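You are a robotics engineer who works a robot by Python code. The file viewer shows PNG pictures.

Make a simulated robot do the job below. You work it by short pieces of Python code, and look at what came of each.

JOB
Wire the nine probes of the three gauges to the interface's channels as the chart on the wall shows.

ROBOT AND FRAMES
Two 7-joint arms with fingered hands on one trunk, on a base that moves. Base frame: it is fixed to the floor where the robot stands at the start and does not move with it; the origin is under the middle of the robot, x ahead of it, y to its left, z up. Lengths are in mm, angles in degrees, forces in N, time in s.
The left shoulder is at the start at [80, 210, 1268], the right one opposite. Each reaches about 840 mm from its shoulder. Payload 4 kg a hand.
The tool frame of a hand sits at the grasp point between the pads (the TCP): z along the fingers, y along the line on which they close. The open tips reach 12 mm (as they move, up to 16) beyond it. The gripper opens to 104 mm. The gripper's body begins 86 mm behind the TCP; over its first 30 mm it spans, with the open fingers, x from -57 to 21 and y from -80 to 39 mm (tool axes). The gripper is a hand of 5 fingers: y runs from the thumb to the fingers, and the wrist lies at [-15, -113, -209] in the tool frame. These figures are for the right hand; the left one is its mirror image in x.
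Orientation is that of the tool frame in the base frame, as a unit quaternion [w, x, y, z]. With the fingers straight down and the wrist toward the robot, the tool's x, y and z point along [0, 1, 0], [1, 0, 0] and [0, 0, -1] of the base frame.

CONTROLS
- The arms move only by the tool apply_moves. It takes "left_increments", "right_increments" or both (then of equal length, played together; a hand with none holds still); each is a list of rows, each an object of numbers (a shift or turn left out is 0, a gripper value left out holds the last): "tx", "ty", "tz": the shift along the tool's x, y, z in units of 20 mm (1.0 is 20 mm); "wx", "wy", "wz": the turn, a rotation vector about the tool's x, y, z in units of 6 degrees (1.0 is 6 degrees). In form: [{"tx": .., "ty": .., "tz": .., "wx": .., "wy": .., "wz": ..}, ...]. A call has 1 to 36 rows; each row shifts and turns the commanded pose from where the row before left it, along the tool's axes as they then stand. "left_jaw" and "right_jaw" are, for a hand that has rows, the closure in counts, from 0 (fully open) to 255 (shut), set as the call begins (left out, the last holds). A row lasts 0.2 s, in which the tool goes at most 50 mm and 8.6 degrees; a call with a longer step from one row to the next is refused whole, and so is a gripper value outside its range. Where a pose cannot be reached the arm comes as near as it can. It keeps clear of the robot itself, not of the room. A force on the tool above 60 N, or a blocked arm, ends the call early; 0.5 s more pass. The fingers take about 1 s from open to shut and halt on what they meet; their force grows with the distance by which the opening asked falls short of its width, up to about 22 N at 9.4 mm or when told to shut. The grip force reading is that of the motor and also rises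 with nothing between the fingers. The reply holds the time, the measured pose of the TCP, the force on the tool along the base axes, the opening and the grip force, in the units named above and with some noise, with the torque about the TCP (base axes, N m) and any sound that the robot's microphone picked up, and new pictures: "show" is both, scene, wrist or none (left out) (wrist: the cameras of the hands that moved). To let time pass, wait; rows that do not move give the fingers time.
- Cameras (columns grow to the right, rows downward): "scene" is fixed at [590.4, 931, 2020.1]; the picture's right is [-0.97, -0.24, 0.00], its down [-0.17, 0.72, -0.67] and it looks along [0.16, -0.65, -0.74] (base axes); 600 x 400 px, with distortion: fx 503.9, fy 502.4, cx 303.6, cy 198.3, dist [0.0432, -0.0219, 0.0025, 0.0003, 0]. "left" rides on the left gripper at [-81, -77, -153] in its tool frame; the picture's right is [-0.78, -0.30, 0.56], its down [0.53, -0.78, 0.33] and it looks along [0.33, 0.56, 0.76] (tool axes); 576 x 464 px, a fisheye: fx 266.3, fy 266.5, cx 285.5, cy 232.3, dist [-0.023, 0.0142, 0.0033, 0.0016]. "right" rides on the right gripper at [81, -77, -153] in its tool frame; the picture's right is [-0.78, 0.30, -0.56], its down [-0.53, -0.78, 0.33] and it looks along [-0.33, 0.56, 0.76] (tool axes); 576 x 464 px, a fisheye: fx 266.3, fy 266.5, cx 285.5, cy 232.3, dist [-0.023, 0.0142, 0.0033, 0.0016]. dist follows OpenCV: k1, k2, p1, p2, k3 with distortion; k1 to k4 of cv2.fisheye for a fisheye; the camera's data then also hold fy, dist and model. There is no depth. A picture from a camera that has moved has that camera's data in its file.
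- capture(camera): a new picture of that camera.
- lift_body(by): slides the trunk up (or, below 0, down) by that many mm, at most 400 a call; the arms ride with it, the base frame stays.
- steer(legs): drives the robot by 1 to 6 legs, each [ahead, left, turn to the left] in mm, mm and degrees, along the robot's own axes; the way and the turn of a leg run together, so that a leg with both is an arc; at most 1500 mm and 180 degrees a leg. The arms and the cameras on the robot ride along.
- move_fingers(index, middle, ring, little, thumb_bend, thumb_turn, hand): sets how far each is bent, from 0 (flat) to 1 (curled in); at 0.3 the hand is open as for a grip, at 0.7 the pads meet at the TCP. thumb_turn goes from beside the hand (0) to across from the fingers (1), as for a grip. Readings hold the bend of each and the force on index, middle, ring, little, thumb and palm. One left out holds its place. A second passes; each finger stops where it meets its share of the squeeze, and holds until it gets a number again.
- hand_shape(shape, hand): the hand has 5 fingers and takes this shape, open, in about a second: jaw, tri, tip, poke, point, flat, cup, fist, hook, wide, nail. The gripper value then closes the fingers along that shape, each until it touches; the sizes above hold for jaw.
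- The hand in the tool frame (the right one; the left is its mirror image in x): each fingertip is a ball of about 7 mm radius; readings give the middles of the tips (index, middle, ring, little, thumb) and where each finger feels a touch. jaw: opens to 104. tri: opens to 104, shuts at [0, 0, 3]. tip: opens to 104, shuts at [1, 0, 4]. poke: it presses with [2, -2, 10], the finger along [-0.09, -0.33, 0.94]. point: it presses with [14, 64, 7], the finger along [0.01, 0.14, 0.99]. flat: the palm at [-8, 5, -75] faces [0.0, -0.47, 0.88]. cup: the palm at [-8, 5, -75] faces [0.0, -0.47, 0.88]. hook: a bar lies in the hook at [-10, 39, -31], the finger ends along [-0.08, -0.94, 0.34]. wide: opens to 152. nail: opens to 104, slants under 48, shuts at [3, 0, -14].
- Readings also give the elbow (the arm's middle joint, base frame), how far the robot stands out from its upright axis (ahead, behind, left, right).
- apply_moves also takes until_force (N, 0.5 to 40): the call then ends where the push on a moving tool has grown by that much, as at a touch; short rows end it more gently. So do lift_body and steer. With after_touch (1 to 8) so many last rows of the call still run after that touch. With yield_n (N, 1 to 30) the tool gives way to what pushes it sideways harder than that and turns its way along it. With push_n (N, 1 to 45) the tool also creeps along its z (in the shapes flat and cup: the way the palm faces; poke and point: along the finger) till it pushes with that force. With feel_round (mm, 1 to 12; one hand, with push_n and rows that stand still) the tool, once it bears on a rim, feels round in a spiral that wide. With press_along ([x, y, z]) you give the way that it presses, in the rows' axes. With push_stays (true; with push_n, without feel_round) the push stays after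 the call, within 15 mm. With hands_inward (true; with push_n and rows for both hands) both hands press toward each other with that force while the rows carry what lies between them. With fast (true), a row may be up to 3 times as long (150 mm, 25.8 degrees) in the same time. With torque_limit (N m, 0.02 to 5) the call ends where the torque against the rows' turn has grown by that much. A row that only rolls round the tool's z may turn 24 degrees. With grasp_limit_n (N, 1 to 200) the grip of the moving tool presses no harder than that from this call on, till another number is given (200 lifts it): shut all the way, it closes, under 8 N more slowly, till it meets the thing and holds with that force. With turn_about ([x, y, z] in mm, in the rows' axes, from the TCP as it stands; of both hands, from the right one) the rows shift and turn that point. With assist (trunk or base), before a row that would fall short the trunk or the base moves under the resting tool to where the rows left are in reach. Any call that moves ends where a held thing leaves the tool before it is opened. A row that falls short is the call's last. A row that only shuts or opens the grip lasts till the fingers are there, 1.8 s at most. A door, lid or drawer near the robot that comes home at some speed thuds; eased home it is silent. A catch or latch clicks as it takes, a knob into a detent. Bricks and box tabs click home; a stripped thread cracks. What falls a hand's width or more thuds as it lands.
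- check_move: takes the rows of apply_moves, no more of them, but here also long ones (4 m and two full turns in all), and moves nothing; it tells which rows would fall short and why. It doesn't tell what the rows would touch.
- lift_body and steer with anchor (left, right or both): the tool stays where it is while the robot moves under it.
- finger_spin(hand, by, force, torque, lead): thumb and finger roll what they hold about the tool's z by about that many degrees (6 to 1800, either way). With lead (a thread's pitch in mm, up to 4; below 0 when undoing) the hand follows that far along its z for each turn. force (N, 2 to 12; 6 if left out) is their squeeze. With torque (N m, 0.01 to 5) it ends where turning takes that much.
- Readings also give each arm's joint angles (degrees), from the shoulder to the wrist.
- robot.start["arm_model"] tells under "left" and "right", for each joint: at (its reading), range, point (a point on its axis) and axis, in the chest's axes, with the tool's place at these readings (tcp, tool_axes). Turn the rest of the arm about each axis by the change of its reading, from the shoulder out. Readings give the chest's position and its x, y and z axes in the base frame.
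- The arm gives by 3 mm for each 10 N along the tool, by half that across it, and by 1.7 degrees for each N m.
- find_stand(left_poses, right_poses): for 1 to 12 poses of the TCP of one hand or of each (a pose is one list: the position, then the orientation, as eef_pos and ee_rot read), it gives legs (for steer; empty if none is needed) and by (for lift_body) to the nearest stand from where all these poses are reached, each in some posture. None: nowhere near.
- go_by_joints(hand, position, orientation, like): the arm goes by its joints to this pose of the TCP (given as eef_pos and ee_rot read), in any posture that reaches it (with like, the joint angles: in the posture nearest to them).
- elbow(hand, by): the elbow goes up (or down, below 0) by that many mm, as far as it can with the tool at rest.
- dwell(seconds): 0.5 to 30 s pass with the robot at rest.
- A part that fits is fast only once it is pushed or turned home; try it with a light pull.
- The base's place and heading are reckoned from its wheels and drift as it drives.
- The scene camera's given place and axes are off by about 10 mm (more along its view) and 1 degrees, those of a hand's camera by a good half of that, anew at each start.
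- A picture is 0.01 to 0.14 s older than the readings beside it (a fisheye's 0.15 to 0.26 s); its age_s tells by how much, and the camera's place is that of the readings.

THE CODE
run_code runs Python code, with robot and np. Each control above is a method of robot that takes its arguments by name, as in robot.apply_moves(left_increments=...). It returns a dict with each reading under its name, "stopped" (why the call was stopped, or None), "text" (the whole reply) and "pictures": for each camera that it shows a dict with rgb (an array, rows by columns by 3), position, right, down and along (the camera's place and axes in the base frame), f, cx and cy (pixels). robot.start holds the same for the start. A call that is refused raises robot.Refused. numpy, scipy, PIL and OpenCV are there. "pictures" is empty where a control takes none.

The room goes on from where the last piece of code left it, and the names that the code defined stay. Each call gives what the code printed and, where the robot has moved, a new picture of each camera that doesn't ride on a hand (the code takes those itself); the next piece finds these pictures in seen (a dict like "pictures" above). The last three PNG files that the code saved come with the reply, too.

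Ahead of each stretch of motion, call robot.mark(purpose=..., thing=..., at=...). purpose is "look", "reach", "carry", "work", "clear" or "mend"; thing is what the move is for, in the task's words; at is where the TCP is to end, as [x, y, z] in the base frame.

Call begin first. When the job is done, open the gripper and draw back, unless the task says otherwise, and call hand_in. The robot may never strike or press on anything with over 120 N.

Request:
begin()

```text
The code runs in /workdir/runs/start0.
time: 0.0
left_eef_pos: [511.4, 284.6, 1345.2]
left_ee_rot: [0.0, 0.707, 0.707, -0.001]
left_force: [0.3, 0.2, -0.6]
left_wrist_torque: [-0.03, 0.01, -0.04]
left_width: 103.7
left_grasp_force: 0.0
left_shape: jaw
left_bend: [0.3, 0.3, 0.3, 0.3, 0.3, 0.97]
left_finger forces: [0.0, 0.0, 0.1, 0.0, 0.1, 0.0]
left_fingertips: [[-6.0, 58.0, 2.7], [10.9, 59.0, 4.4], [28.7, 59.7, -0.1], [43.0, 56.9, -19.1], [0.0, -58.9, 2.1]]
left_joint angles: [43.5, 100.1, -33.4, 79.6, 65.5, -115.4, 24.1]
left_elbow: [289.9, 424.2, 1302.5]
right_eef_pos: [482.6, -99.5, 1295.4]
right_ee_rot: [0.0, 0.707, 0.707, -0.001]
right_force: [-0.1, 0.0, -0.7]
right_wrist_torque: [-0.01, 0.0, 0.01]
right_width: 103.5
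right_grasp_force: 0.0
right_shape: jaw
right_bend: [0.3, 0.3, 0.3, 0.3, 0.3, 0.97]
right_finger forces: [0.1, 0.1, 0.0, 0.0, 0.1, 0.0]
right_fingertips: [[6.4, 58.6, 3.1], [-11.5, 58.9, 4.8], [-28.1, 59.6, -0.1], [-42.6, 56.8, -18.9], [-0.2, -59.0, 2.3]]
right_joint angles: [-49.5, 91.8, 34.3, 93.1, -67.6, -115.4, -28.2]
right_elbow: [268.5, 24.4, 1257.5]
trunk travel left (down, up): [-643.0, 197.0]
robot x, y, heading: [3.1, 0.0, -0.0]
stands out: [589.0, 270.0, 500.0, 299.0]
chest position: [4.7, 1.7, 1268.1]
chest axes: [[1.0, 0.0, -0.0028], [0.0, 1.0, -0.0013], [0.0028, 0.0013, 1.0]]
at 0 s; pictures: scene
```

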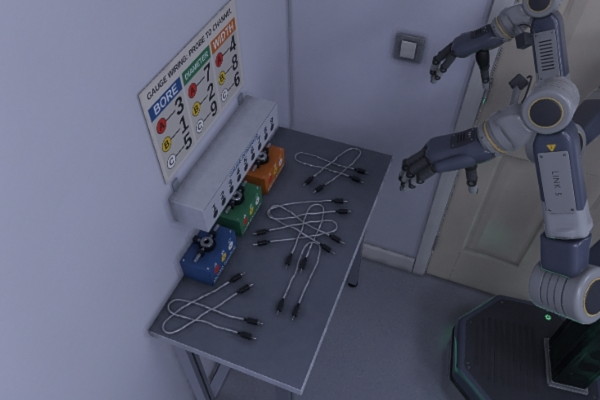

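```python
from PIL import Image
import cv2, json
print(robot.start.keys())
for k,v in robot.start.items():
    if k not in ('pictures','text'): print(k, v)
P={}
for c in ['scene','left','right']:
    r=robot.capture(camera=c)
    p=r['pictures'][c]; P[c]=p
    print(c,{k:v for k,v in p.items() if k!='rgb'})
    im=Image.fromarray(p['rgb']); im=im.resize((im.width*2,im.height*2),Image.LANCZOS); im.save(f'{c}0.png')
```

```text
dict_keys(['stopped', 'text', 'time', 'left_eef_pos', 'left_ee_rot', 'left_force', 'left_wrist_torque', 'left_width', 'left_grasp_force', 'left_shape', 'left_bend', 'left_finger forces', 'left_fingertips', 'left_joint angles', 'left_elbow', 'right_eef_pos', 'right_ee_rot', 'right_force', 'right_wrist_torque', 'right_width', 'right_grasp_force', 'right_shape', 'right_bend', 'right_finger forces', 'right_fingertips', 'right_joint angles', 'right_elbow', 'trunk travel left (down, up)', 'robot x, y, heading', 'stands out', 'chest position', 'chest axes', 'pictures', 'arm_model'])
stopped None
time 0.0
left_eef_pos [511.4, 284.6, 1345.2]
left_ee_rot [0.0, 0.707, 0.707, -0.001]
left_force [0.3, 0.2, -0.6]
left_wrist_torque [-0.03, 0.01, -0.04]
left_width 103.7
left_grasp_force 0.0
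left_shape jaw
left_bend [0.3, 0.3, 0.3, 0.3, 0.3, 0.97]
left_finger forces [0.0, 0.0, 0.1, 0.0, 0.1, 0.0]
left_fingertips [[-6.0, 58.0, 2.7], [10.9, 59.0, 4.4], [28.7, 59.7, -0.1], [43.0, 56.9, -19.1], [0.0, -58.9, 2.1]]
left_joint angles [43.5, 100.1, -33.4, 79.6, 65.5, -115.4, 24.1]
left_elbow [289.9, 424.2, 1302.5]
right_eef_pos [482.6, -99.5, 1295.4]
right_ee_rot [0.0, 0.707, 0.707, -0.001]
right_force [-0.1, 0.0, -0.7]
right_wrist_torque [-0.01, 0.0, 0.01]
right_width 103.5
right_grasp_force 0.0
right_shape jaw
right_bend [0.3, 0.3, 0.3, 0.3, 0.3, 0.97]
right_finger forces [0.1, 0.1, 0.0, 0.0, 0.1, 0.0]
right_fingertips [[6.4, 58.6, 3.1], [-11.5, 58.9, 4.8], [-28.1, 59.6, -0.1], [-42.6, 56.8, -18.9], [-0.2, -59.0, 2.3]]
right_joint angles [-49.5, 91.8, 34.3, 93.1, -67.6, -115.4, -28.2]
right_elbow [268.5, 24.4, 1257.5]
trunk travel left (down, up) [-643.0, 197.0]
robot x, y, heading [3.1, 0.0, -0.0]
stands out [589.0, 270.0, 500.0, 299.0]
chest position [4.7, 1.7, 1268.1]
chest axes [[1.0, 0.0, -0.0028], [0.0, 1.0, -0.0013], [0.0028, 0.0013, 1.0]]
arm_model {'left': {'at': [43.54, 100.08, -33.44, 79.56, 65.47, -115.45, 24.1], 'range': [[-107.0, 107.0], [-66.0, 124.0], [-147.0, 147.0], [2.0, 147.0], [-164.0, 164.0], [-115.0, 115.0], [-172.0, 172.0]], 'point': [[76.3, 208.2, 70.6], [76.5, 208.3, 0.6], [140.7, 269.4, 16.6], [285.0, 421.8, 37.5], [310.0, 371.1, 117.7], [390.9, 295.6, 289.1], [433.2, 295.7, 233.4]], 'axis': [[-0.0028, -0.0013, 1.0], [0.6889, -0.7249, 0.0009], [-0.7132, -0.678, -0.1779], [0.6463, -0.5377, -0.5415], [-0.3963, 0.37, -0.8403], [-0.325, -0.9125, -0.2485], [-0.6051, -0.0013, 0.7961]], 'slides': [False, False, False, False, False, False, False], 'tcp': [505.2, 281.0, 80.3], 'tool_axes': [[-0.0002, 1.0, 0.0015], [1.0, 0.0002, 0.0041], [0.0041,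 0.0015, -1.0]]}, 'right': {'at': [-49.47, 91.85, 34.33, 93.07, -67.63, -115.43, -28.19], 'range': [[-107.0, 107.0], [-66.0, 124.0], [-147.0, 147.0], [2.0, 147.0], [-164.0, 164.0], [-115.0, 115.0], [-172.0, 172.0]], 'point': [[76.3, -211.8, 70.0], [76.5, -211.7, 0.0], [134.9, -143.3, 3.2], [263.1, 24.0, -6.0], [285.6, -31.8, 71.4], [361.8, -119.1, 239.3], [404.2, -119.0, 183.6]], 'axis': [[0.0028, 0.0013, -1.0], [0.7601, -0.6498, 0.0012], [0.6494, 0.7596, 0.035], [0.6411, -0.5221, -0.5625], [0.3737, -0.4279, 0.823], [-0.376, -0.881, -0.2873], [0.6053, 0.0013, -0.796]], 'slides': [False, False, False, False, False, False, False], 'tcp': [476.2, -103.8, 30.6], 'tool_axes': [[0.0, 1.0, 0.0016], [1.0, 0.0, 0.0044], [0.0044, 0.0016, -1.0]]}}
scene {'position': array([ 590.4,  931. , 2020.1]), 'right': array([-0.9718, -0.2357,  0.    ]), 'down': array([-0.1748,  0.7207, -0.6708]), 'along': array([ 0.1581, -0.6519, -0.7416]), 'f': 503.9, 'cx': 303.6, 'cy': 198.3, 'fy': 502.4, 'dist': array([ 0.0432, -0.0219,  0.0025,  0.0003,  0.    ]), 'model': 'radial', 'age_s': 0.102}
left {'position': array([ 436.6,  203.5, 1497.5]), 'right': array([-0.2974, -0.7769, -0.5549]), 'down': array([-0.7769,  0.5348, -0.3323]), 'along': array([ 0.555 ,  0.3323, -0.7627]), 'f': 266.3, 'cx': 285.5, 'cy': 232.3, 'fy': 266.5, 'dist': array([-0.023 ,  0.0142,  0.0033,  0.0016]), 'model': 'fisheye', 'age_s': 0.183}
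right {'position': array([ 407.5,  -19.1, 1447.3]), 'right': array([ 0.2966, -0.7751,  0.5579]), 'down': array([-0.7764, -0.5358, -0.3318]), 'along': array([ 0.556 , -0.3347, -0.7607]), 'f': 266.3, 'cx': 285.5, 'cy': 232.3, 'fy': 266.5, 'dist': array([-0.023 ,  0.0142,  0.0033,  0.0016]), 'model': 'fisheye', 'age_s': 0.182}
at 0 s; pictures: scene0.png, left0.png, right0.png
```

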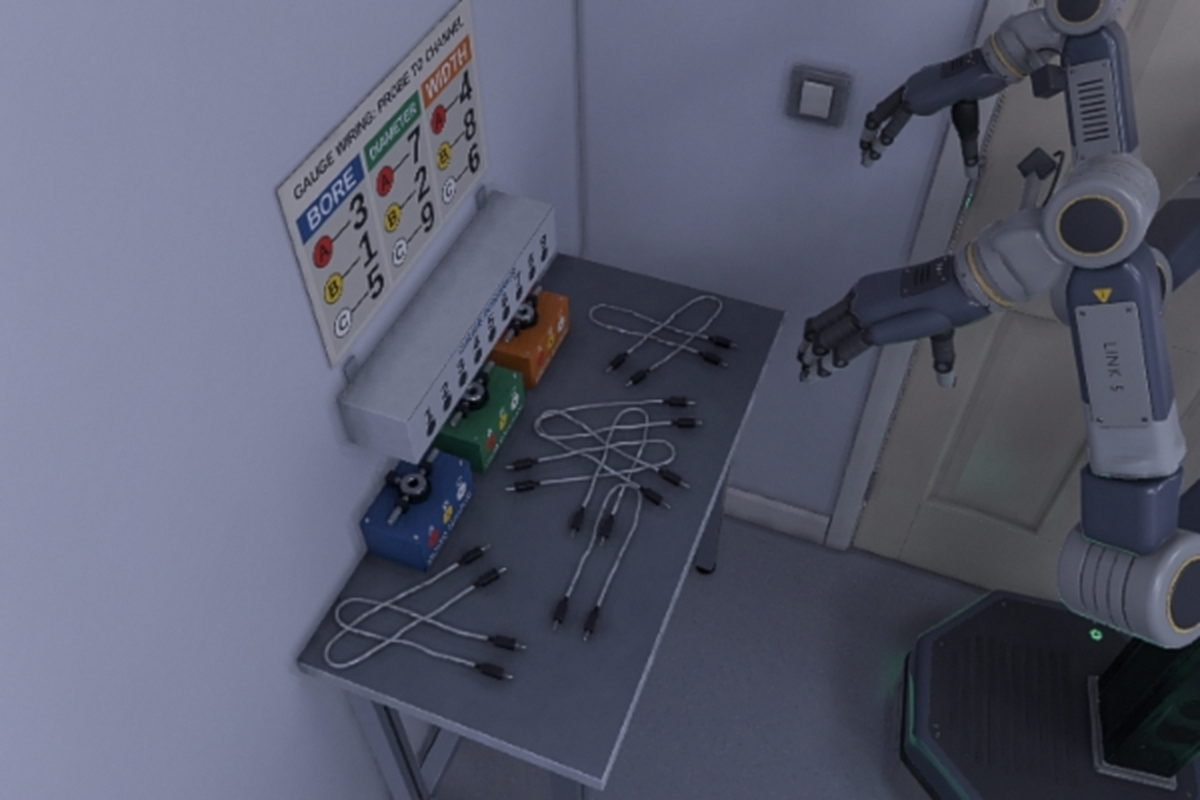

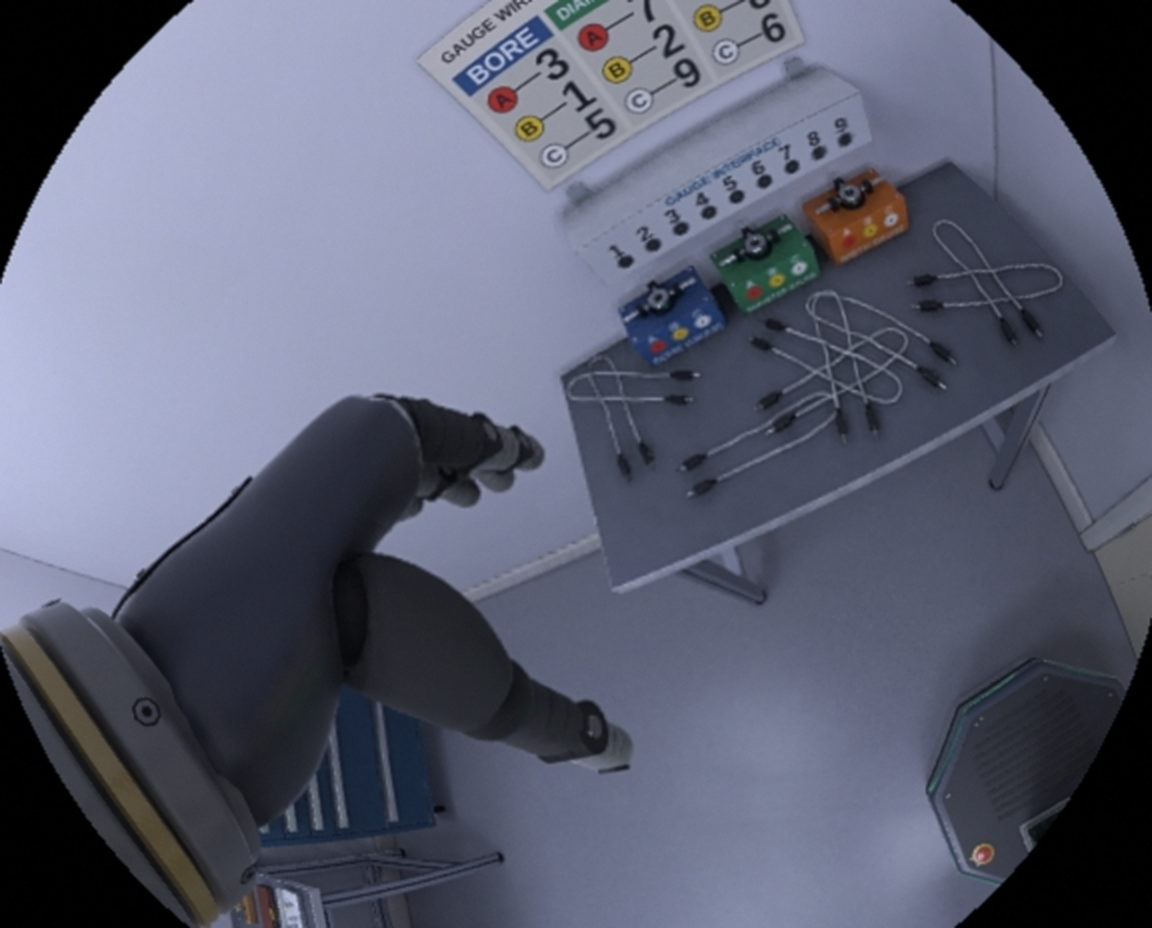

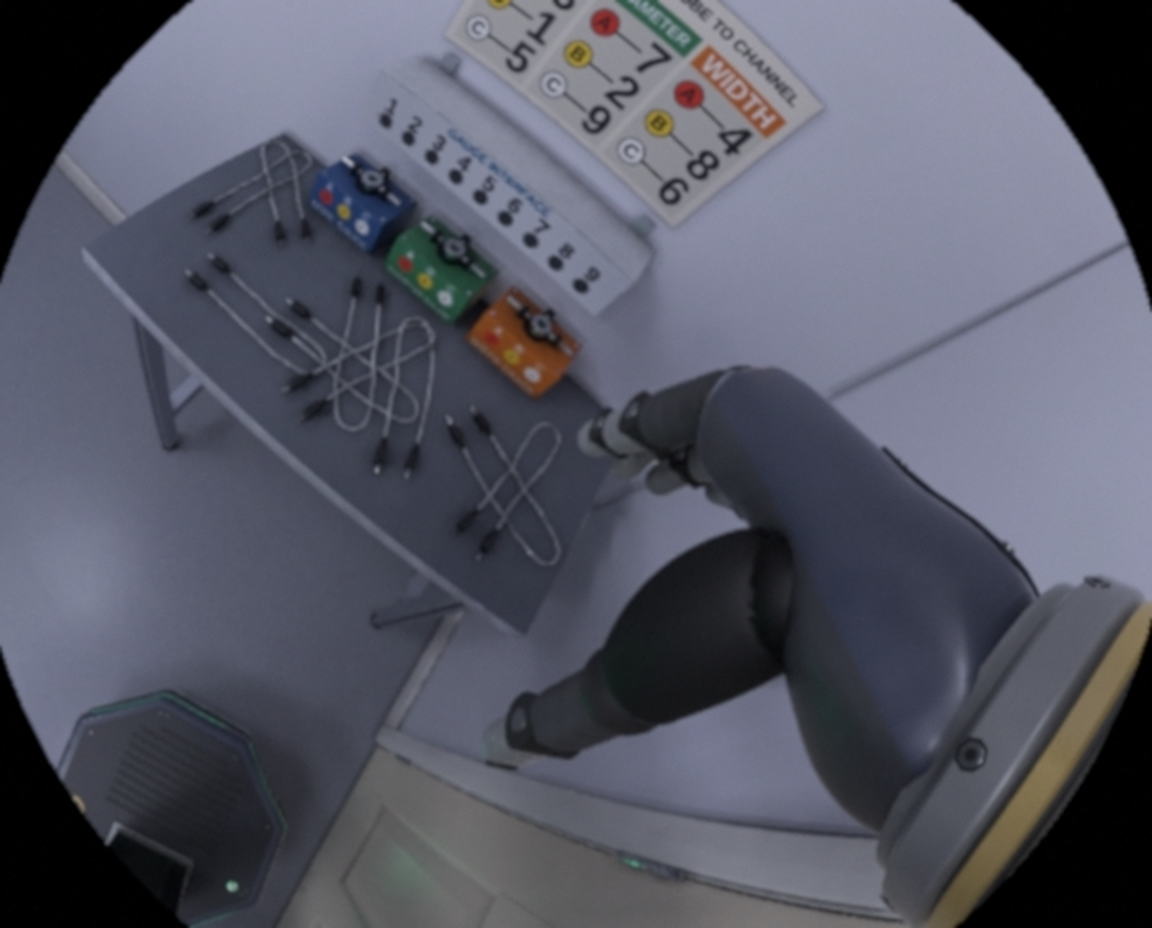

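```python
import numpy as np, pickle
from scipy.spatial.transform import Rotation as Rot
from scipy.optimize import least_squares
np.set_printoptions(precision=2,suppress=True,linewidth=150)
def cap(c,n=1):
    ps=[robot.capture(camera=c)['pictures'][c] for _ in range(n)]
    p=dict(ps[-1]); p['rgb']=np.mean([q['rgb'].astype(np.float32) for q in ps],0)
    for k in ('position','right','down','along'): p[k]=np.mean([q[k] for q in ps],0)
    return p
def camR(p):
    R=np.array([p['right'],p['down'],p['along']]).T
    u,s,vt=np.linalg.svd(R); return u@vt
def KK(p): return np.array([[p['f'],0,p['cx']],[0,p['fy'],p['cy']],[0,0,1.]])
def proj(p,X):
    X=np.atleast_2d(np.array(X,float)); Xc=(X-p['position'])@camR(p)
    if p['model']=='fisheye':
        r=np.hypot(Xc[:,0],Xc[:,1]); th=np.arctan2(r,Xc[:,2]); k=p['dist']
        td=th*(1+k[0]*th**2+k[1]*th**4+k[2]*th**6+k[3]*th**8); s=td/np.maximum(r,1e-9)
        return np.c_[p['f']*s*Xc[:,0]+p['cx'],p['fy']*s*Xc[:,1]+p['cy']]
    uv,_=cv2.projectPoints(Xc.reshape(-1,1,3),np.zeros(3),np.zeros(3),KK(p),np.array(p['dist'],float)); return uv.reshape(-1,2)
def ray(p,uv):
    uv=np.atleast_2d(np.array(uv,float))
    if p['model']=='fisheye':
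        x=(uv[:,0]-p['cx'])/p['f']; y=(uv[:,1]-p['cy'])/p['fy']; td=np.hypot(x,y); th=td.copy(); k=p['dist']
        for _ in range(20):
            f=th*(1+k[0]*th**2+k[1]*th**4+k[2]*th**6+k[3]*th**8)-td
            th-=f/(1+3*k[0]*th**2+5*k[1]*th**4+7*k[2]*th**6+9*k[3]*th**8)
        s=np.sin(th)/np.maximum(td,1e-9); d=np.c_[x*s,y*s,np.cos(th)]
    else:
        n=cv2.undistortPoints(uv.reshape(-1,1,2),KK(p),np.array(p['dist'],float)).reshape(-1,2); d=np.c_[n,np.ones(len(n))]; d/=np.linalg.norm(d,axis=1)[:,None]
    return d@camR(p).T
def tri(obs):
    A=np.zeros((3,3)); b=np.zeros(3)
    for p,uv in obs:
        d=ray(p,uv)[0]; M=np.eye(3)-np.outer(d,d); A+=M; b+=M@p['position']
    X=np.linalg.solve(A,b); return X,[proj(p,X)[0]-np.array(uv) for p,uv in obs]
def onplane(p,uv,P0,n):
    d=ray(p,uv); n=np.array(n,float); t=((np.array(P0)-p['position'])@n)/(d@n); return p['position']+d*t[:,None]
def crop(p,x0,y0,x1,y1,s,name,gain=1.0,gamma=1.0,grid=10,pts=None):
    im=np.clip(p['rgb'].astype(np.float32)*gain,0,255); im=255*(im/255)**gamma
    M=np.array([[s,0,-x0*s],[0,s,-y0*s]],float)
    o=cv2.warpAffine(im,M,(int((x1-x0)*s),int((y1-y0)*s)),flags=cv2.INTER_CUBIC); o=np.clip(o,0,255).astype(np.uint8)
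    if grid:
        for x in range(int(np.ceil(x0/grid))*grid,int(x1),grid):
            cv2.line(o,(int((x-x0)*s),0),(int((x-x0)*s),6),(255,255,0),1); cv2.putText(o,str(x),(int((x-x0)*s)-10,18),0,0.35,(255,255,0),1)
        for y in range(int(np.ceil(y0/grid))*grid,int(y1),grid):
            cv2.line(o,(0,int((y-y0)*s)),(6,int((y-y0)*s)),(255,255,0),1); cv2.putText(o,str(y),(8,int((y-y0)*s)+4),0,0.35,(255,255,0),1)
    if pts is not None:
        for u,v in np.atleast_2d(pts): cv2.drawMarker(o,(int(round((u-x0)*s)),int(round((v-y0)*s))),(255,0,255),cv2.MARKER_CROSS,9,1)
    if name: Image.fromarray(o).save(name)
    return o
S0=cap('scene',12); L0=cap('left',12); R0=cap('right',12)
crop(S0,140,90,400,350,4,'a.png',gain=1.4)
crop(L0,270,20,570,300,4,'b.png',gain=1.3)
crop(R0,30,20,330,320,4,'c.png',gain=1.4)
```

```text
at 0 s; pictures: a.png, b.png, c.png
```

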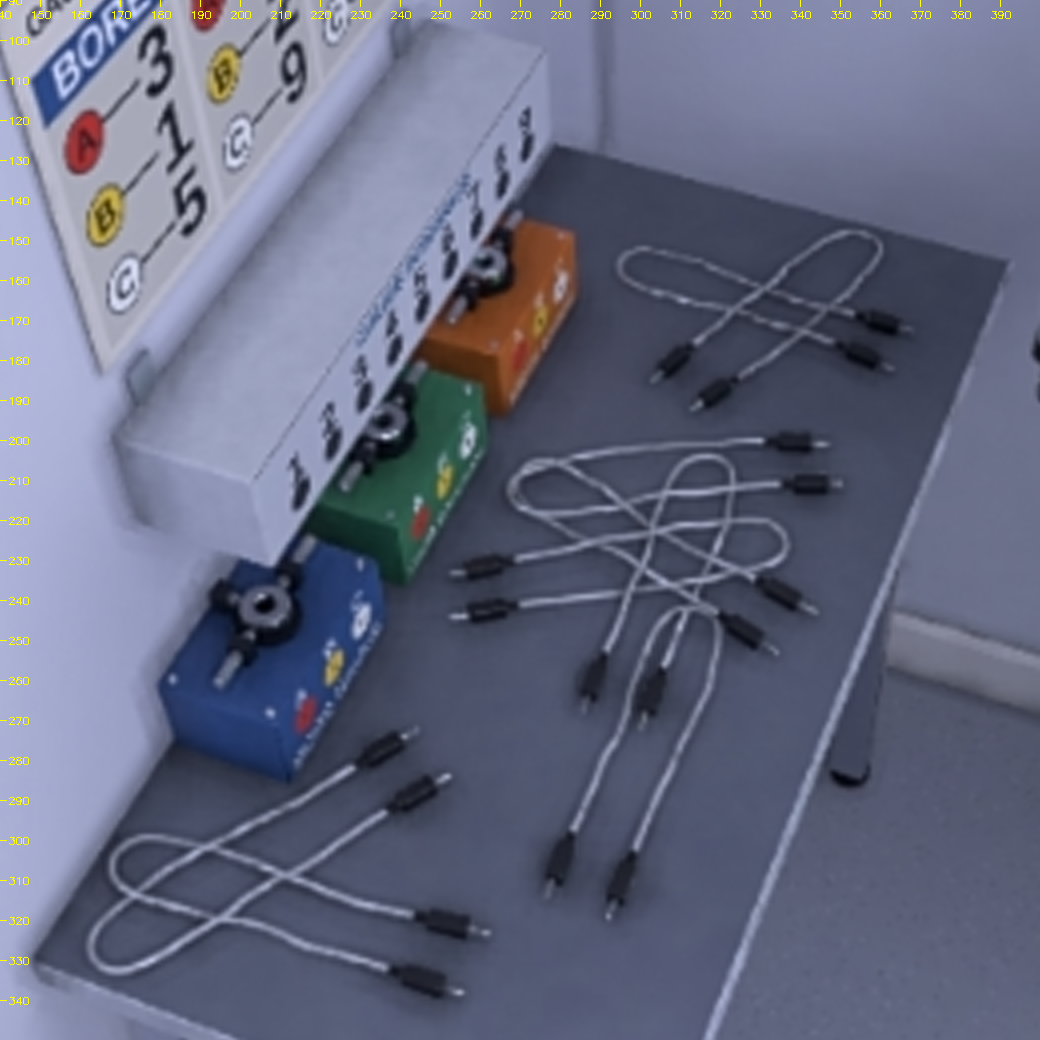

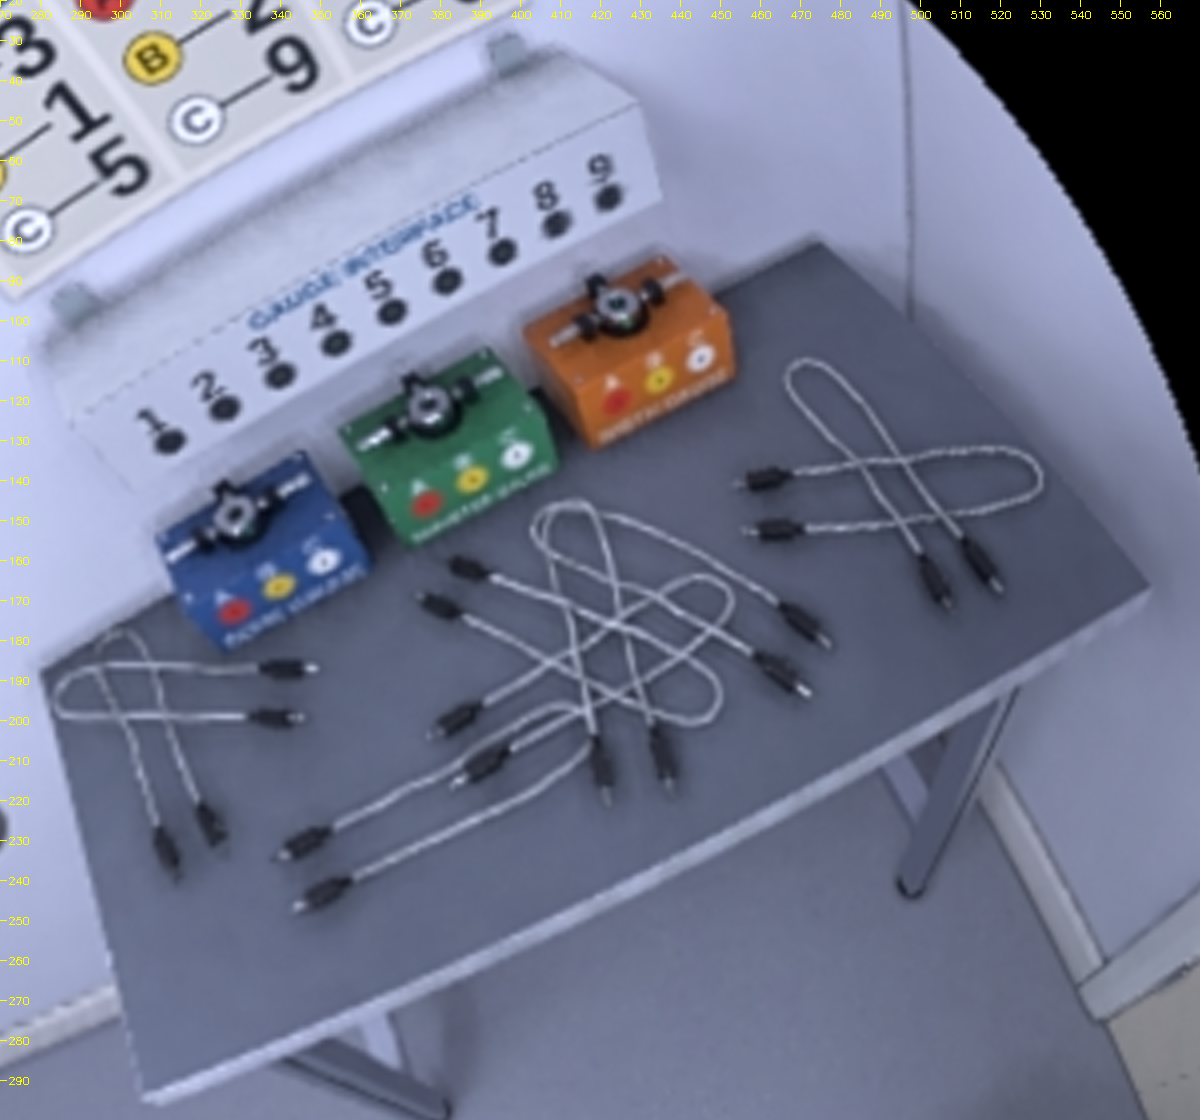

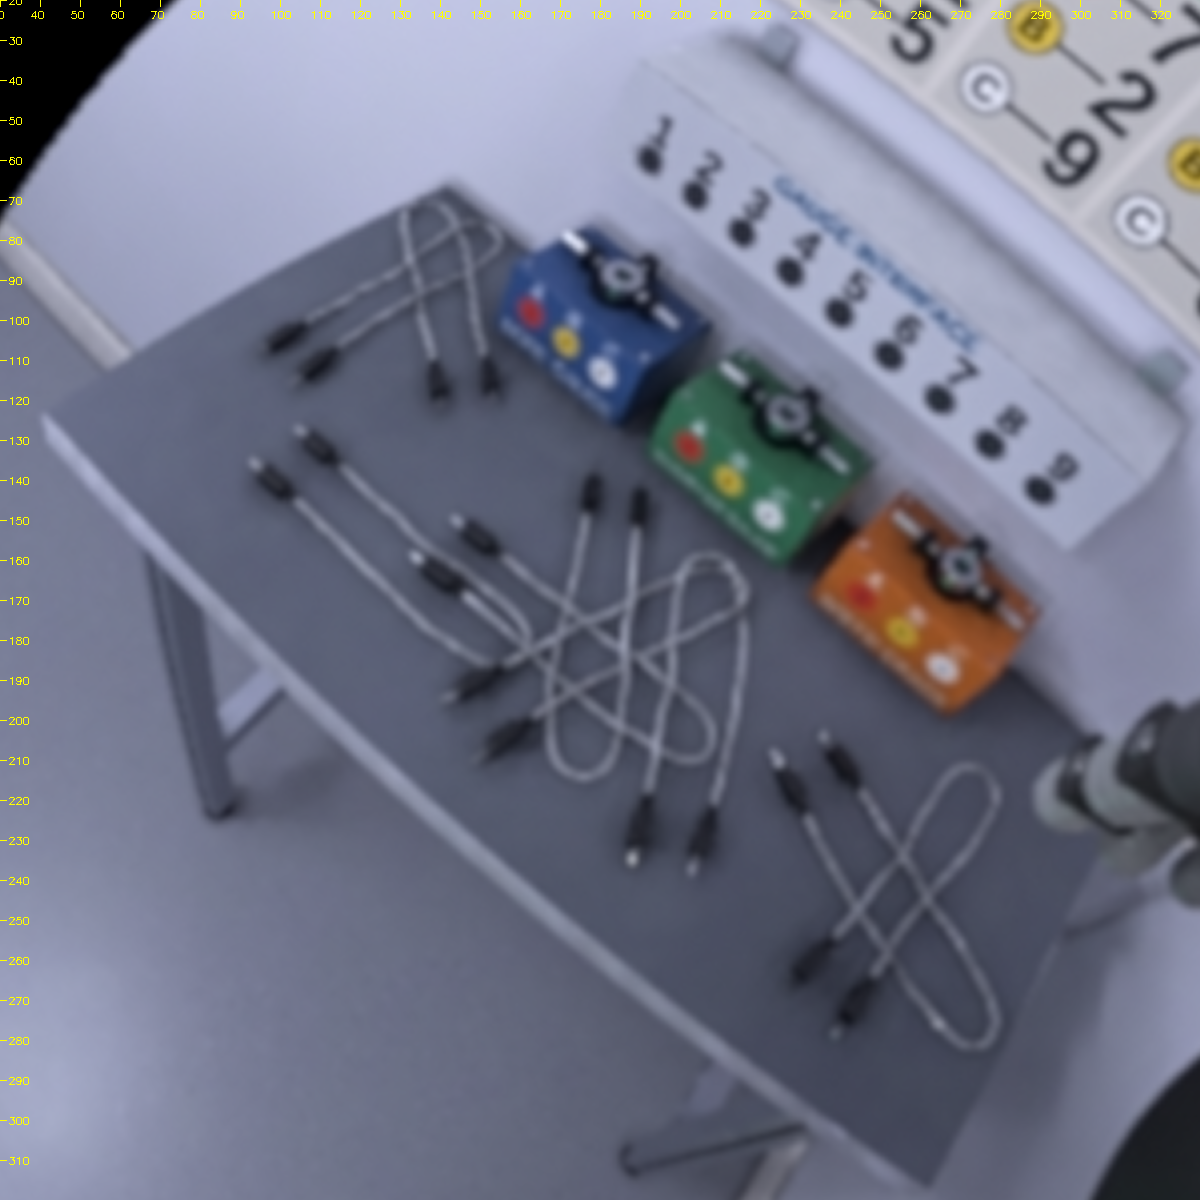

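```python
def s_(u,v): return (140+u/4,90+v/4)
def l_(u,v): return (270+u/4,20+v/4)
def r_(u,v): return (30+u/4,20+v/4)
pts0={
'1':[(300,495),(170,441),(650,160)],'2':[(333,445),(225,408),(696,195)],'3':[(365,397),(280,375),(742,233)],
'4':[(394,351),(336,343),(790,271)],'5':[(423,307),(392,311),(839,312)],'6':[(450,265),(448,281),(889,355)],
'7':[(477,225),(502,252),(939,399)],'8':[(503,186),(556,224),(990,444)],'9':[(527,149),(608,197),(1040,491)],
'bA':[(305,716),(234,611),(531,313)],'bB':[(334,667),(280,585),(566,342)],'bC':[(361,619),(324,560),(603,372)],
'gA':[(420,523),(427,504),(689,447)],'gB':[(444,482),(472,479),(728,480)],'gC':[(468,441),(516,454),(768,514)],
'oA':[(518,356),(617,401),(861,596)],'oB':[(540,320),(659,379),(902,632)],'oC':[(561,286),(701,357),(942,667)],
'tBL':[(35,965),(42,672),(448,185)],'tFR':[(1008,263),(1150,585),(932,1188)],'tFL':[(650,1200),(145,1097),(43,413)],
'L1a':[(382,749),(283,668),(489,373)],'L1b':[(414,795),(270,717),(438,379)],
'L2a':[(443,923),(208,820),(320,364)],'L2b':[(418,981),(166,848),(287,337)],
'M1a':[(561,859),(306,842),(319,445)],'M1b':[(622,880),(326,892),(274,481)],
'M2a':[(595,676),(458,718),(479,538)],'M2b':[(653,693),(485,763),(440,574)],
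'M3a':[(487,567),(468,568),(640,505)],'M3b':[(489,609),(441,605),(593,494)],
'M4a':[(743,630),(601,761),(478,683)],'M4b':[(782,594),(664,752),(509,736)],
'M5a':[(807,485),(776,668),(641,822)],'M5b':[(790,441),(801,621),(703,837)],
'R1a':[(676,359),(769,479),(844,766)],'R1b':[(715,392),(777,530),(792,785)],
'R2a':[(860,354),(934,576),(813,961)],'R2b':[(881,322),(980,560),(855,1002)],
'cBC':[(124,287),(27,231),(r_(0,0)[0]*0+ (239-30)*4,(14-20)*4)],'cDC':[(238,145),(197,120),(986,88)],
}
del pts0['cBC']
def adj(p,x):
    q=dict(p); R=Rot.from_rotvec(x[:3]).as_matrix()@camR(p)
    q['right'],q['down'],q['along']=R.T; q['position']=p['position']+x[3:6]; return q
obs0={k:[s_(*v[0]),l_(*v[1]),r_(*v[2])] for k,v in pts0.items()}
names=list(obs0)
X0=np.array([tri(list(zip([S0,L0,R0],obs0[k])))[0] for k in names])
U=np.array([obs0[k] for k in names])
def res(x):
    X=x[18:].reshape(-1,3); r=[]
    for i,p in enumerate([S0,L0,R0]):
        r.append(((proj(adj(p,x[6*i:6*i+6]),X)-U[:,i])/0.4).ravel())
        sa,sp=(np.radians(0.7),7) if i==0 else (np.radians(0.4),3.5)
        r.append(x[6*i:6*i+3]/sa); r.append(x[6*i+3:6*i+6]/sp)
    return np.concatenate(r)
sol=least_squares(res,np.r_[np.zeros(18),X0.ravel()],loss='soft_l1',x_scale='jac')
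x=sol.x; print(np.degrees(x[:18].reshape(3,6)[:,:3]),x[:18].reshape(3,6)[:,3:])
XW={k:v for k,v in zip(names,x[18:].reshape(-1,3))}
Sa,La,Ra=[adj(p,x[6*i:6*i+6]) for i,p in enumerate([S0,L0,R0])]
for k in names: print(k,XW[k],np.array([proj(p,XW[k])[0]-np.array(o) for p,o in zip([Sa,La,Ra],obs0[k])]).ravel())
```

```text
[[ 1.47  0.43  0.22]
 [ 0.26 -0.05  0.06]
 [-0.21 -0.3   0.03]] [[ 6.32  4.34 -4.59]
 [-1.77 -4.04  1.27]
 [ 0.41  1.98 -0.23]]
1 [ 997.83  223.52 1037.82] [ 0.01  0.02  0.01  0.04  0.06 -0.03]
2 [ 991.93  180.04 1038.  ] [-0.02 -0.02 -0.01 -0.1  -0.11  0.05]
3 [ 985.63  136.82 1038.23] [-0.04  0.05  0.16 -0.04 -0.04 -0.12]
4 [ 980.19   93.85 1038.42] [ 0.04  0.11 -0.02 -0.17 -0.03  0.03]
5 [ 974.25   50.6  1038.64] [ 0.03  0.07 -0.02 -0.07  0.01  0.02]
6 [ 968.98    7.16 1037.97] [ 0.06  0.1  -0.09 -0.12  0.01  0.07]
7 [ 962.97  -35.61 1038.08] [-0.01  0.03  0.03 -0.08 -0.06  0.  ]
8 [ 957.02  -78.87 1038.28] [-0.05 -0.07  0.03 -0.1  -0.17  0.05]
9 [ 952.14 -122.55 1037.3 ] [-0.12 -0.16  0.18  0.07 -0.12 -0.08]
bA [1002.93  269.29  852.61] [-0.02  0.05  0.25  0.08  0.05 -0.24]
bB [997.13 227.32 853.16] [ 0.05  0.03 -0.04  0.15  0.21 -0.05]
bC [991.68 186.   854.34] [ 0.13  0.25  0.04 -0.12  0.14 -0.11]
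gA [979.67  92.45 852.25] [-0.    0.05  0.09 -0.02 -0.   -0.07]
gB [974.26  51.53 852.78] [ 0.03  0.03 -0.03  0.03  0.06 -0.  ]
gC [968.2   10.58 854.57] [ 0.05  0.11  0.05  0.03  0.12 -0.1 ]
oA [956.7  -84.29 852.9 ] [ 0.1   0.1  -0.1   0.03  0.17  0.  ]
oB [ 950.55 -125.19  853.8 ] [ 0.05  0.14  0.02 -0.05  0.07 -0.04]
oC [ 944.33 -165.57  854.96] [ 0.07 -0.   -0.17  0.06  0.1   0.06]
tBL [1120.98  459.63  808.93] [-0.25 -0.56 -0.15  0.23 -0.41  0.39]
tFR [ 598.1  -326.43  810.96] [-0.21 -0.36 -0.19 -0.22 -0.63  0.82]
tFL [703.47 512.68 811.99] [-0.55 -0.32 -0.15  0.46 -0.15  0.3 ]
L1a [953.01 263.97 821.52] [ 0.08  0.04 -0.21 -0.13  0.01  0.17]
L1b [921.23 292.06 819.67] [-0.07  0.02  0.24 -0.17 -0.26 -0.09]
L2a [874.16 375.35 816.19] [-0.07  0.    0.46  0.35  0.11 -0.47]
L2b [877.16 416.75 814.8 ] [ 0.07  0.12  0.18 -0.11 -0.01 -0.18]
M1a [810.89 315.44 820.74] [ 0.21  0.13 -0.23 -0.26  0.08  0.12]
M1b [767.99 319.77 818.94] [ 0.32  0.19 -0.12 -0.09  0.31 -0.04]
M2a [826.16 171.27 819.79] [ 0.24  0.4   0.1  -0.14  0.18 -0.19]
M2b [783.6  174.19 819.87] [ 0.11  0.02 -0.16  0.04  0.16  0.04]
M3a [929.99  96.11 820.89] [-0.18 -0.3  -0.03  0.   -0.34  0.16]
M3b [917.82 130.58 816.96] [-0.06  0.01  0.25  0.05 -0.03 -0.17]
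M4a [734.64 104.32 817.21] [-0.13 -0.07  0.23  0.39  0.09 -0.21]
M4b [714.15  65.2  818.44] [-0.2  -0.58 -0.24  0.3  -0.03  0.21]
M5a [715.88 -38.62 819.46] [-0.22 -0.28  0.04  0.21 -0.08  0.03]
M5b [735.64 -80.05 814.52] [ 0.26  0.58  0.13 -0.03  0.3  -0.29]
R1a [ 842.66 -142.09  818.52] [ 0.08  0.06 -0.16 -0.21 -0.06  0.15]
R1b [ 804.41 -115.37  817.92] [ 0.05  0.02 -0.18 -0.29 -0.14  0.22]
R2a [ 699.93 -184.5   817.75] [-0.03 -0.07  0.07  0.41  0.18 -0.17]
R2b [ 688.88 -222.59  819.27] [ 0.11 -0.03 -0.25  0.06  0.11  0.06]
cDC [1074.22   73.48 1181.88] [-0.07 -0.17  0.06 -0.06 -0.27  0.03]
at 0 s; pictures: none, as the robot has not moved
```

```python
import time, os
print(os.cpu_count())
print([m for m in dir(robot) if not m.startswith('_')])
def topview(p,z,x0=580,x1=1140,y0=-400,y1=540,s=1.3,gain=1.5):
    W=int((y1-y0)*s);H=int((x1-x0)*s)
    yy,xx=np.meshgrid(y1-np.arange(W)/s,x1-np.arange(H)/s)
    uv=proj(p,np.c_[xx.ravel(),yy.ravel(),np.full(xx.size,z)]).astype(np.float32)
    o=cv2.remap(np.clip(p['rgb']*gain,0,255).astype(np.float32),uv[:,0].reshape(H,W),uv[:,1].reshape(H,W),cv2.INTER_CUBIC)
    o=np.clip(o,0,255).astype(np.uint8)
    for X in range(int(np.ceil(x0/50)*50),int(x1),50):
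        v=int((x1-X)*s); cv2.line(o,(0,v),(8,v),(255,255,0),1); cv2.putText(o,str(X),(10,v+4),0,0.4,(255,255,0),1)
    for Y in range(int(np.ceil(y0/50)*50),int(y1),50):
        u=int((y1-Y)*s); cv2.line(o,(u,0),(u,8),(255,255,0),1); cv2.putText(o,str(Y),(u-12,20),0,0.4,(255,255,0),1)
    return o
Image.fromarray(topview(La,816)).save('a.png'); Image.fromarray(topview(Ra,816)).save('b.png')
crop(S0,380,0,600,260,4,'c.png',gain=1.6)
```

```text
2
['Refused', 'start']
at 0 s; pictures: a.png, b.png, c.png
```

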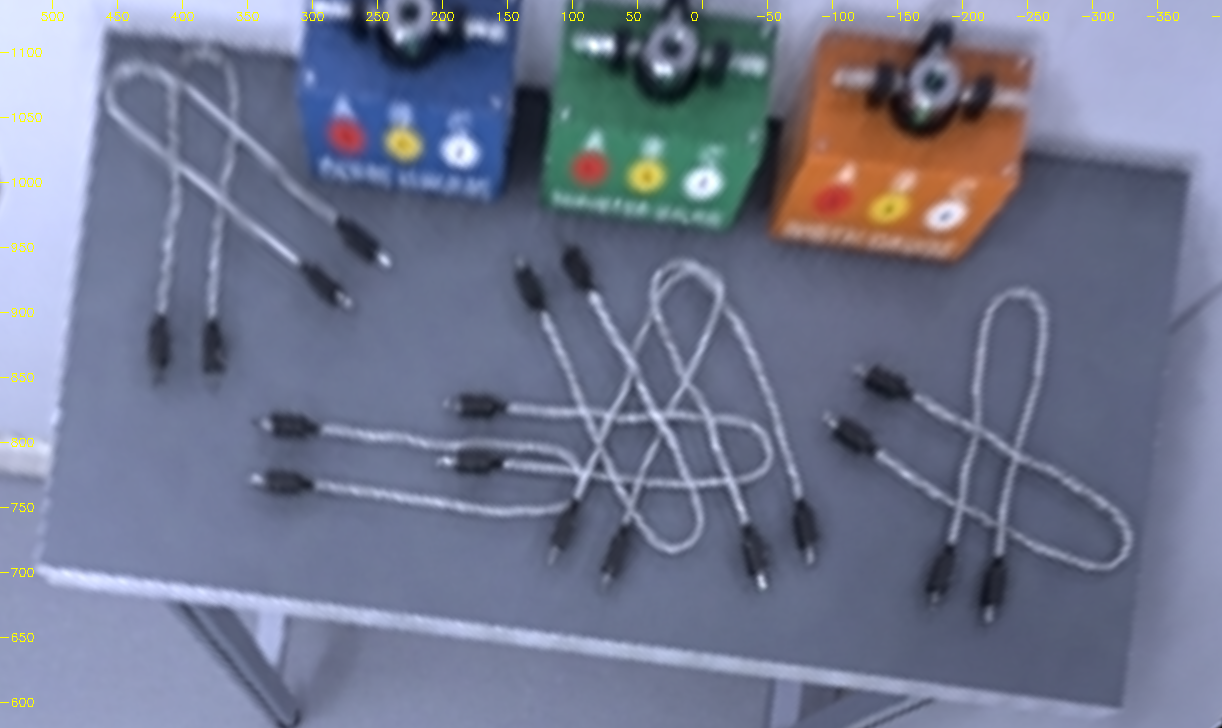

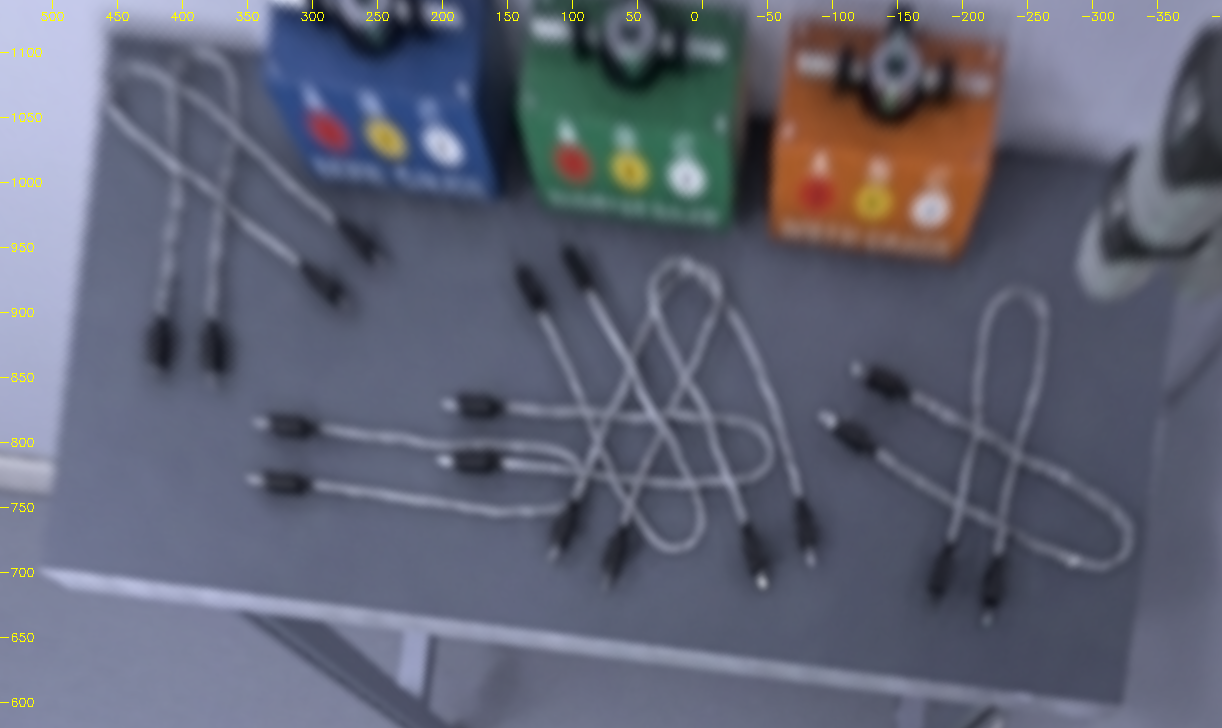

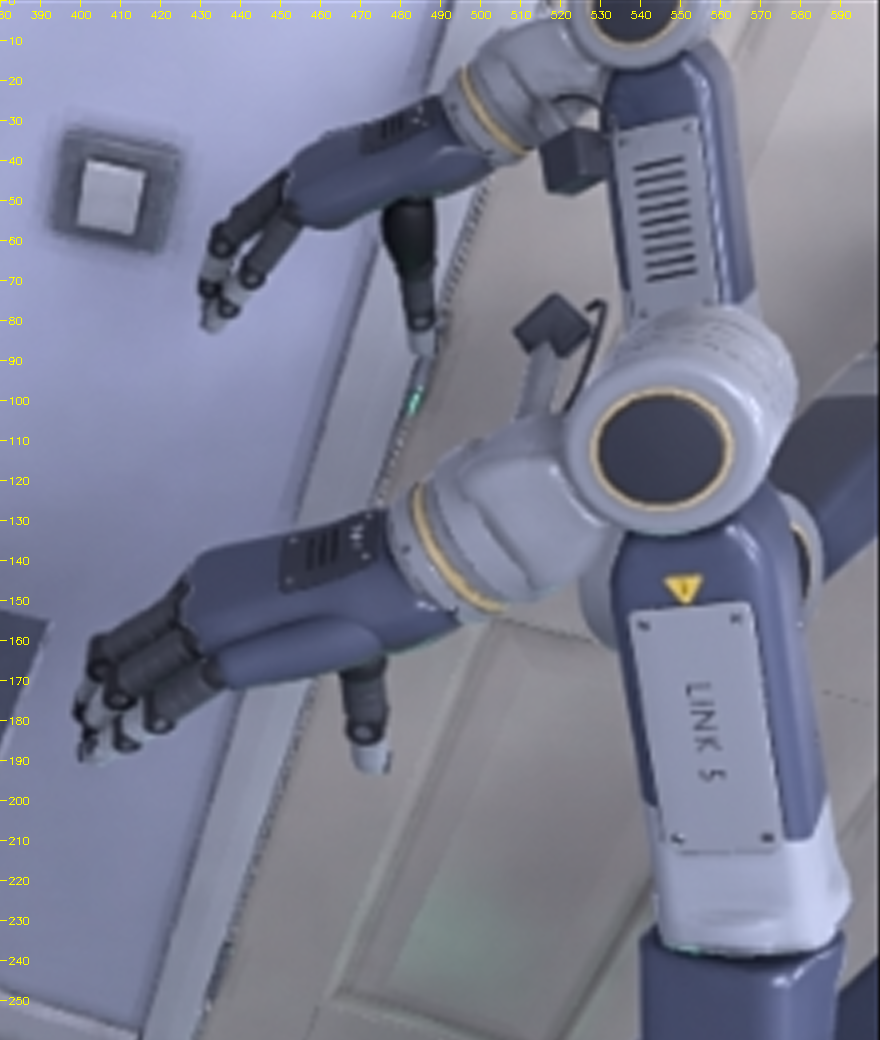

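```python
AM=robot.start['arm_model']
def unit(v): v=np.array(v,float); return v/np.linalg.norm(v)
def rotm(a,t):
    K=np.array([[0,-a[2],a[1]],[a[2],0,-a[0]],[-a[1],a[0],0]]); return np.eye(3)+np.sin(t)*K+(1-np.cos(t))*K@K
MOD={}
for h in AM:
    m=AM[h]; Rt=np.array(m['tool_axes']).T; u,s,vt=np.linalg.svd(Rt)
    MOD[h]=dict(at=np.array(m['at']),rng=np.array(m['range']),pt=np.array(m['point']),ax=np.array([unit(a) for a in m['axis']]),tcp=np.array(m['tcp']),Rt=u@vt)
def fk(h,q):
    m=MOD[h]; R=np.eye(3); t=np.zeros(3); P=[];A=[]
    for i in range(7):
        P.append(R@m['pt'][i]+t); A.append(R@m['ax'][i])
        Ri=rotm(m['ax'][i],np.radians(q[i]-m['at'][i])); t=t+R@(m['pt'][i]-Ri@m['pt'][i]); R=R@Ri
    return R@m['tcp']+t,R@m['Rt'],np.array(P),np.array(A)
def ik(h,p,R,q0,it=60,center=0.0):
    m=MOD[h]; q=np.array(q0,float); lo,hi=m['rng'][:,0]+2,m['rng'][:,1]-2
    for k in range(it):
        x,Rx,P,A=fk(h,q); e=np.r_[p-x,200*Rot.from_matrix(R@Rx.T).as_rotvec()]
        if np.linalg.norm(e)<0.3 and (center==0 or k>it*0.6): return q,np.linalg.norm(e)
        J=np.r_[np.cross(A,x-P).T,200*A.T]
        n=np.linalg.norm(e); e=e*min(1,80/max(n,1e-9))
        w=np.ones(7)
        for _ in range(2):
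            Jw=J*w; Ji=Jw.T@np.linalg.inv(Jw@Jw.T+25*np.eye(6)); dq=w*(Ji@e)
            if center and k<it*0.6:
                z=(q-(lo+hi)/2)/((hi-lo)/2); g=-center*z**3
                dq=dq+w*((np.eye(7)-Ji@Jw)@g)
            bad=((q+np.degrees(dq)>hi)&(dq>0))|((q+np.degrees(dq)<lo)&(dq<0))
            if not bad.any(): break
            w[bad]=0.01
        q=np.clip(q+np.degrees(dq),lo,hi)
    x,Rx,P,A=fk(h,q); return q,np.linalg.norm(np.r_[p-x,200*Rot.from_matrix(R@Rx.T).as_rotvec()])
def Rz(d): return rotm(np.array([0,0,1.]),np.radians(d))
def graspR(h,phi,th,roll=0):
    p=np.array([np.cos(np.radians(phi)),np.sin(np.radians(phi)),0]); d=np.array([0,0,-1.]); c,s=np.cos(np.radians(th)),np.sin(np.radians(th))
    z=c*d+s*p; x=c*p-s*d
    if h=='left': x=-x
    R=np.array([x,np.cross(z,x),z]).T
    # roll>0 brings the wrist from the thumb side toward the top
    return rotm(p,np.radians(roll)*(1 if h=='right' else -1))@R
def solve(h,p,R,stand,seeds=None):
    bx,by,hd,zc=stand; C=np.array([bx,by,zc]); Rc=Rz(hd)
    sg=1 if h=='left' else -1
    if seeds is None: seeds=[MOD[h]['at']]+[np.array([sg*a,70,-sg*b,70,sg*c,d,0]) for a,b,c,d in [(20,30,60,-60),(0,0,0,-40),(30,60,-60,60),(10,30,120,-60),(10,30,-100,60)]]
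    out=[]
    for s in seeds:
        q,e=ik(h,Rc.T@(p-C),Rc.T@R,s,center=0.3)
        if e<1:
            m=MOD[h]; mar=np.minimum(q-m['rng'][:,0],m['rng'][:,1]-q).min(); P=fk(h,q)[2]@Rc.T+C
            out.append((mar,q,P[3],P[5]))
    return sorted(out,key=lambda o:-o[0])
print(graspR('right',0,35,30)@np.array([-15,-113,-209]),graspR('left',0,35,30)@np.array([15,-113,-209]))
phis=dict(L1b=-135,L2a=180,M1a=85,M2a=88,M3a=20,M3b=22,M4a=160,M4b=160,M5a=-165,R1a=65,R2a=172)
stand=(380,110,-7.5,1200)
for k,ph in list(phis.items())+[(k,-7.5) for k in ['bA','gB','oC','1','5','9']]:
    for h in ['left','right']:
        o=solve(h,XW[k],graspR(h,ph,33),stand)
        print(k,h,'-' if not o else (round(o[0][0]),o[0][1].round(),o[0][2].round(),o[0][3].round()))
# right wall and base front
print(onplane(Sa,[(365,257),(415,270)],[0,0,0],[0,0,1]), onplane(Ra,[(231,308),(190,368)],[0,0,0],[0,0,1]))
print('legs',onplane(La,[(381,300),(497,243)],[0,0,0],[0,0,1]))
```

```text
[-132.16   16.56  197.31] [-132.16  -16.56  197.31]
L1b left (37, array([ 56.,  65., -94.,  53., -57.,  65., 135.]), array([ 649.,  523., 1074.]), array([930., 462., 987.]))
L1b right -
L2a left (9, array([ 35.,  67., -84.,  15., -70., 106.,  88.]), array([ 720.,  451., 1083.]), array([1001.,  489.,  984.]))
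L2a right -
M1a left (9, array([  20.,   78., -120.,   61.,  -79.,  106.,   56.]), array([ 767.,  390., 1146.]), array([913., 180., 988.]))
M1a right (59, array([-47.,  26., -16.,  74., -15., -56.,  76.]), array([520., -42., 922.]), array([687., 199., 988.]))
M2a left (3, array([  -7.,   73., -111.,   32.,  106., -112., -123.]), array([ 767.,  253., 1119.]), array([935.,  41., 987.]))
M2a right (54, array([-45.,  10.,  10.,  93.,   4., -55.,  40.]), array([454., -86., 901.]), array([708.,  49., 987.]))
M3a left (18, array([-52.,  54.,  49.,  37., -84., -96., 154.]), array([ 590.,   95., 1015.]), array([850., -54., 988.]))
M3a right (42, array([-65.,  35.,  33.,  65., -61., -73., 114.]), array([505.,  29., 945.]), array([772., 159., 988.]))
M3b left (20, array([-56.,  50.,  55.,  47., -86., -95., 150.]), array([ 568.,   99., 1000.]), array([843., -22., 984.]))
M3b right (40, array([-65.,  35.,  28.,  62., -60., -75., 117.]), array([505.,  30., 945.]), array([758., 188., 984.]))
M4a left (37, array([  25.,   65., -102.,   65.,  -59.,   78.,  121.]), array([ 739.,  408., 1080.]), array([892., 168., 985.]))
M4a right (31, array([ 20.,  33., -58.,  76.,  74., -84., -31.]), array([ 557., -194.,  942.]), array([815., -46., 985.]))
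M4b left (41, array([  20.,   65., -101.,   67.,  -59.,   74.,  125.]), array([ 746.,  386., 1078.]), array([872., 129., 986.]))
M4b right (27, array([ 32.,  30., -63.,  82.,  74., -88., -33.]), array([ 527., -212.,  935.]), array([794., -85., 986.]))
M5a left (45, array([ 16.,  34., -64.,  79.,  72., -70., -17.]), array([639., 349., 947.]), array([809., 104., 987.]))
M5a right (14, array([  29.,   54.,  -82.,   64.,   98., -101.,  -65.]), array([ 611., -268., 1021.]), array([ 867., -115.,  987.]))
R1a left -
R1a right (46, array([-30.,   2.,  45., 101.,  26., -63.,  10.]), array([421., -98., 900.]), array([ 686., -209.,  986.]))
R2a left (24, array([-27.,  65., -77.,  26., -61.,  66., 135.]), array([ 717.,  171., 1068.]), array([841., -90., 985.]))
R2a right (13, array([  58.,   55.,  -85.,   65.,   98., -102.,  -68.]), array([ 512., -339., 1025.]), array([ 809., -314.,  985.]))
bA left (46, array([-44.,  35.,  51.,  78., -63., -69.,  99.]), array([571., 171., 947.]), array([ 863.,  173., 1020.]))
bA right -
gB left (32, array([-55.,  50.,  41.,  50., -77., -83., 129.]), array([575., 106., 996.]), array([ 834.,  -44., 1020.]))
gB right (36, array([-60.,  63.,  69.,  38.,  74.,  75., -44.]), array([ 573.,  111., 1057.]), array([ 864.,  181., 1020.]))
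oC left -
oC right (49, array([-58.,  49.,  75.,  76.,  97.,  58., -80.]), array([555.,  74., 999.]), array([ 834.,  -37., 1022.]))
1 left (36, array([-51.,  62.,  54.,  85., -83., -79.,  81.]), array([ 605.,   76., 1051.]), array([ 858.,  128., 1205.]))
1 right -
5 left (23, array([-58.,  68.,  45.,  61., -89., -92., 107.]), array([ 582.,   52., 1074.]), array([ 834.,  -45., 1206.]))
5 right (33, array([-65.,  82.,  71.,  52.,  63.,  82., -63.]), array([ 569.,  151., 1151.]), array([ 864.,  180., 1206.]))
9 left -
9 right (46, array([-61.,  75.,  71.,  81.,  78.,  68., -92.]), array([ 584.,  134., 1118.]), array([ 842.,    6., 1205.]))
[[ 634.26 -453.45    0.  ]
 [ 395.85 -438.08    0.  ]] [[ 803.89 -508.44    0.  ]
 [ 382.1  -422.54    0.  ]]
legs [[ 756.7   457.94    0.  ]
 [ 666.51 -281.84    0.  ]]
at 0 s; pictures: none, as the robot has not moved
```

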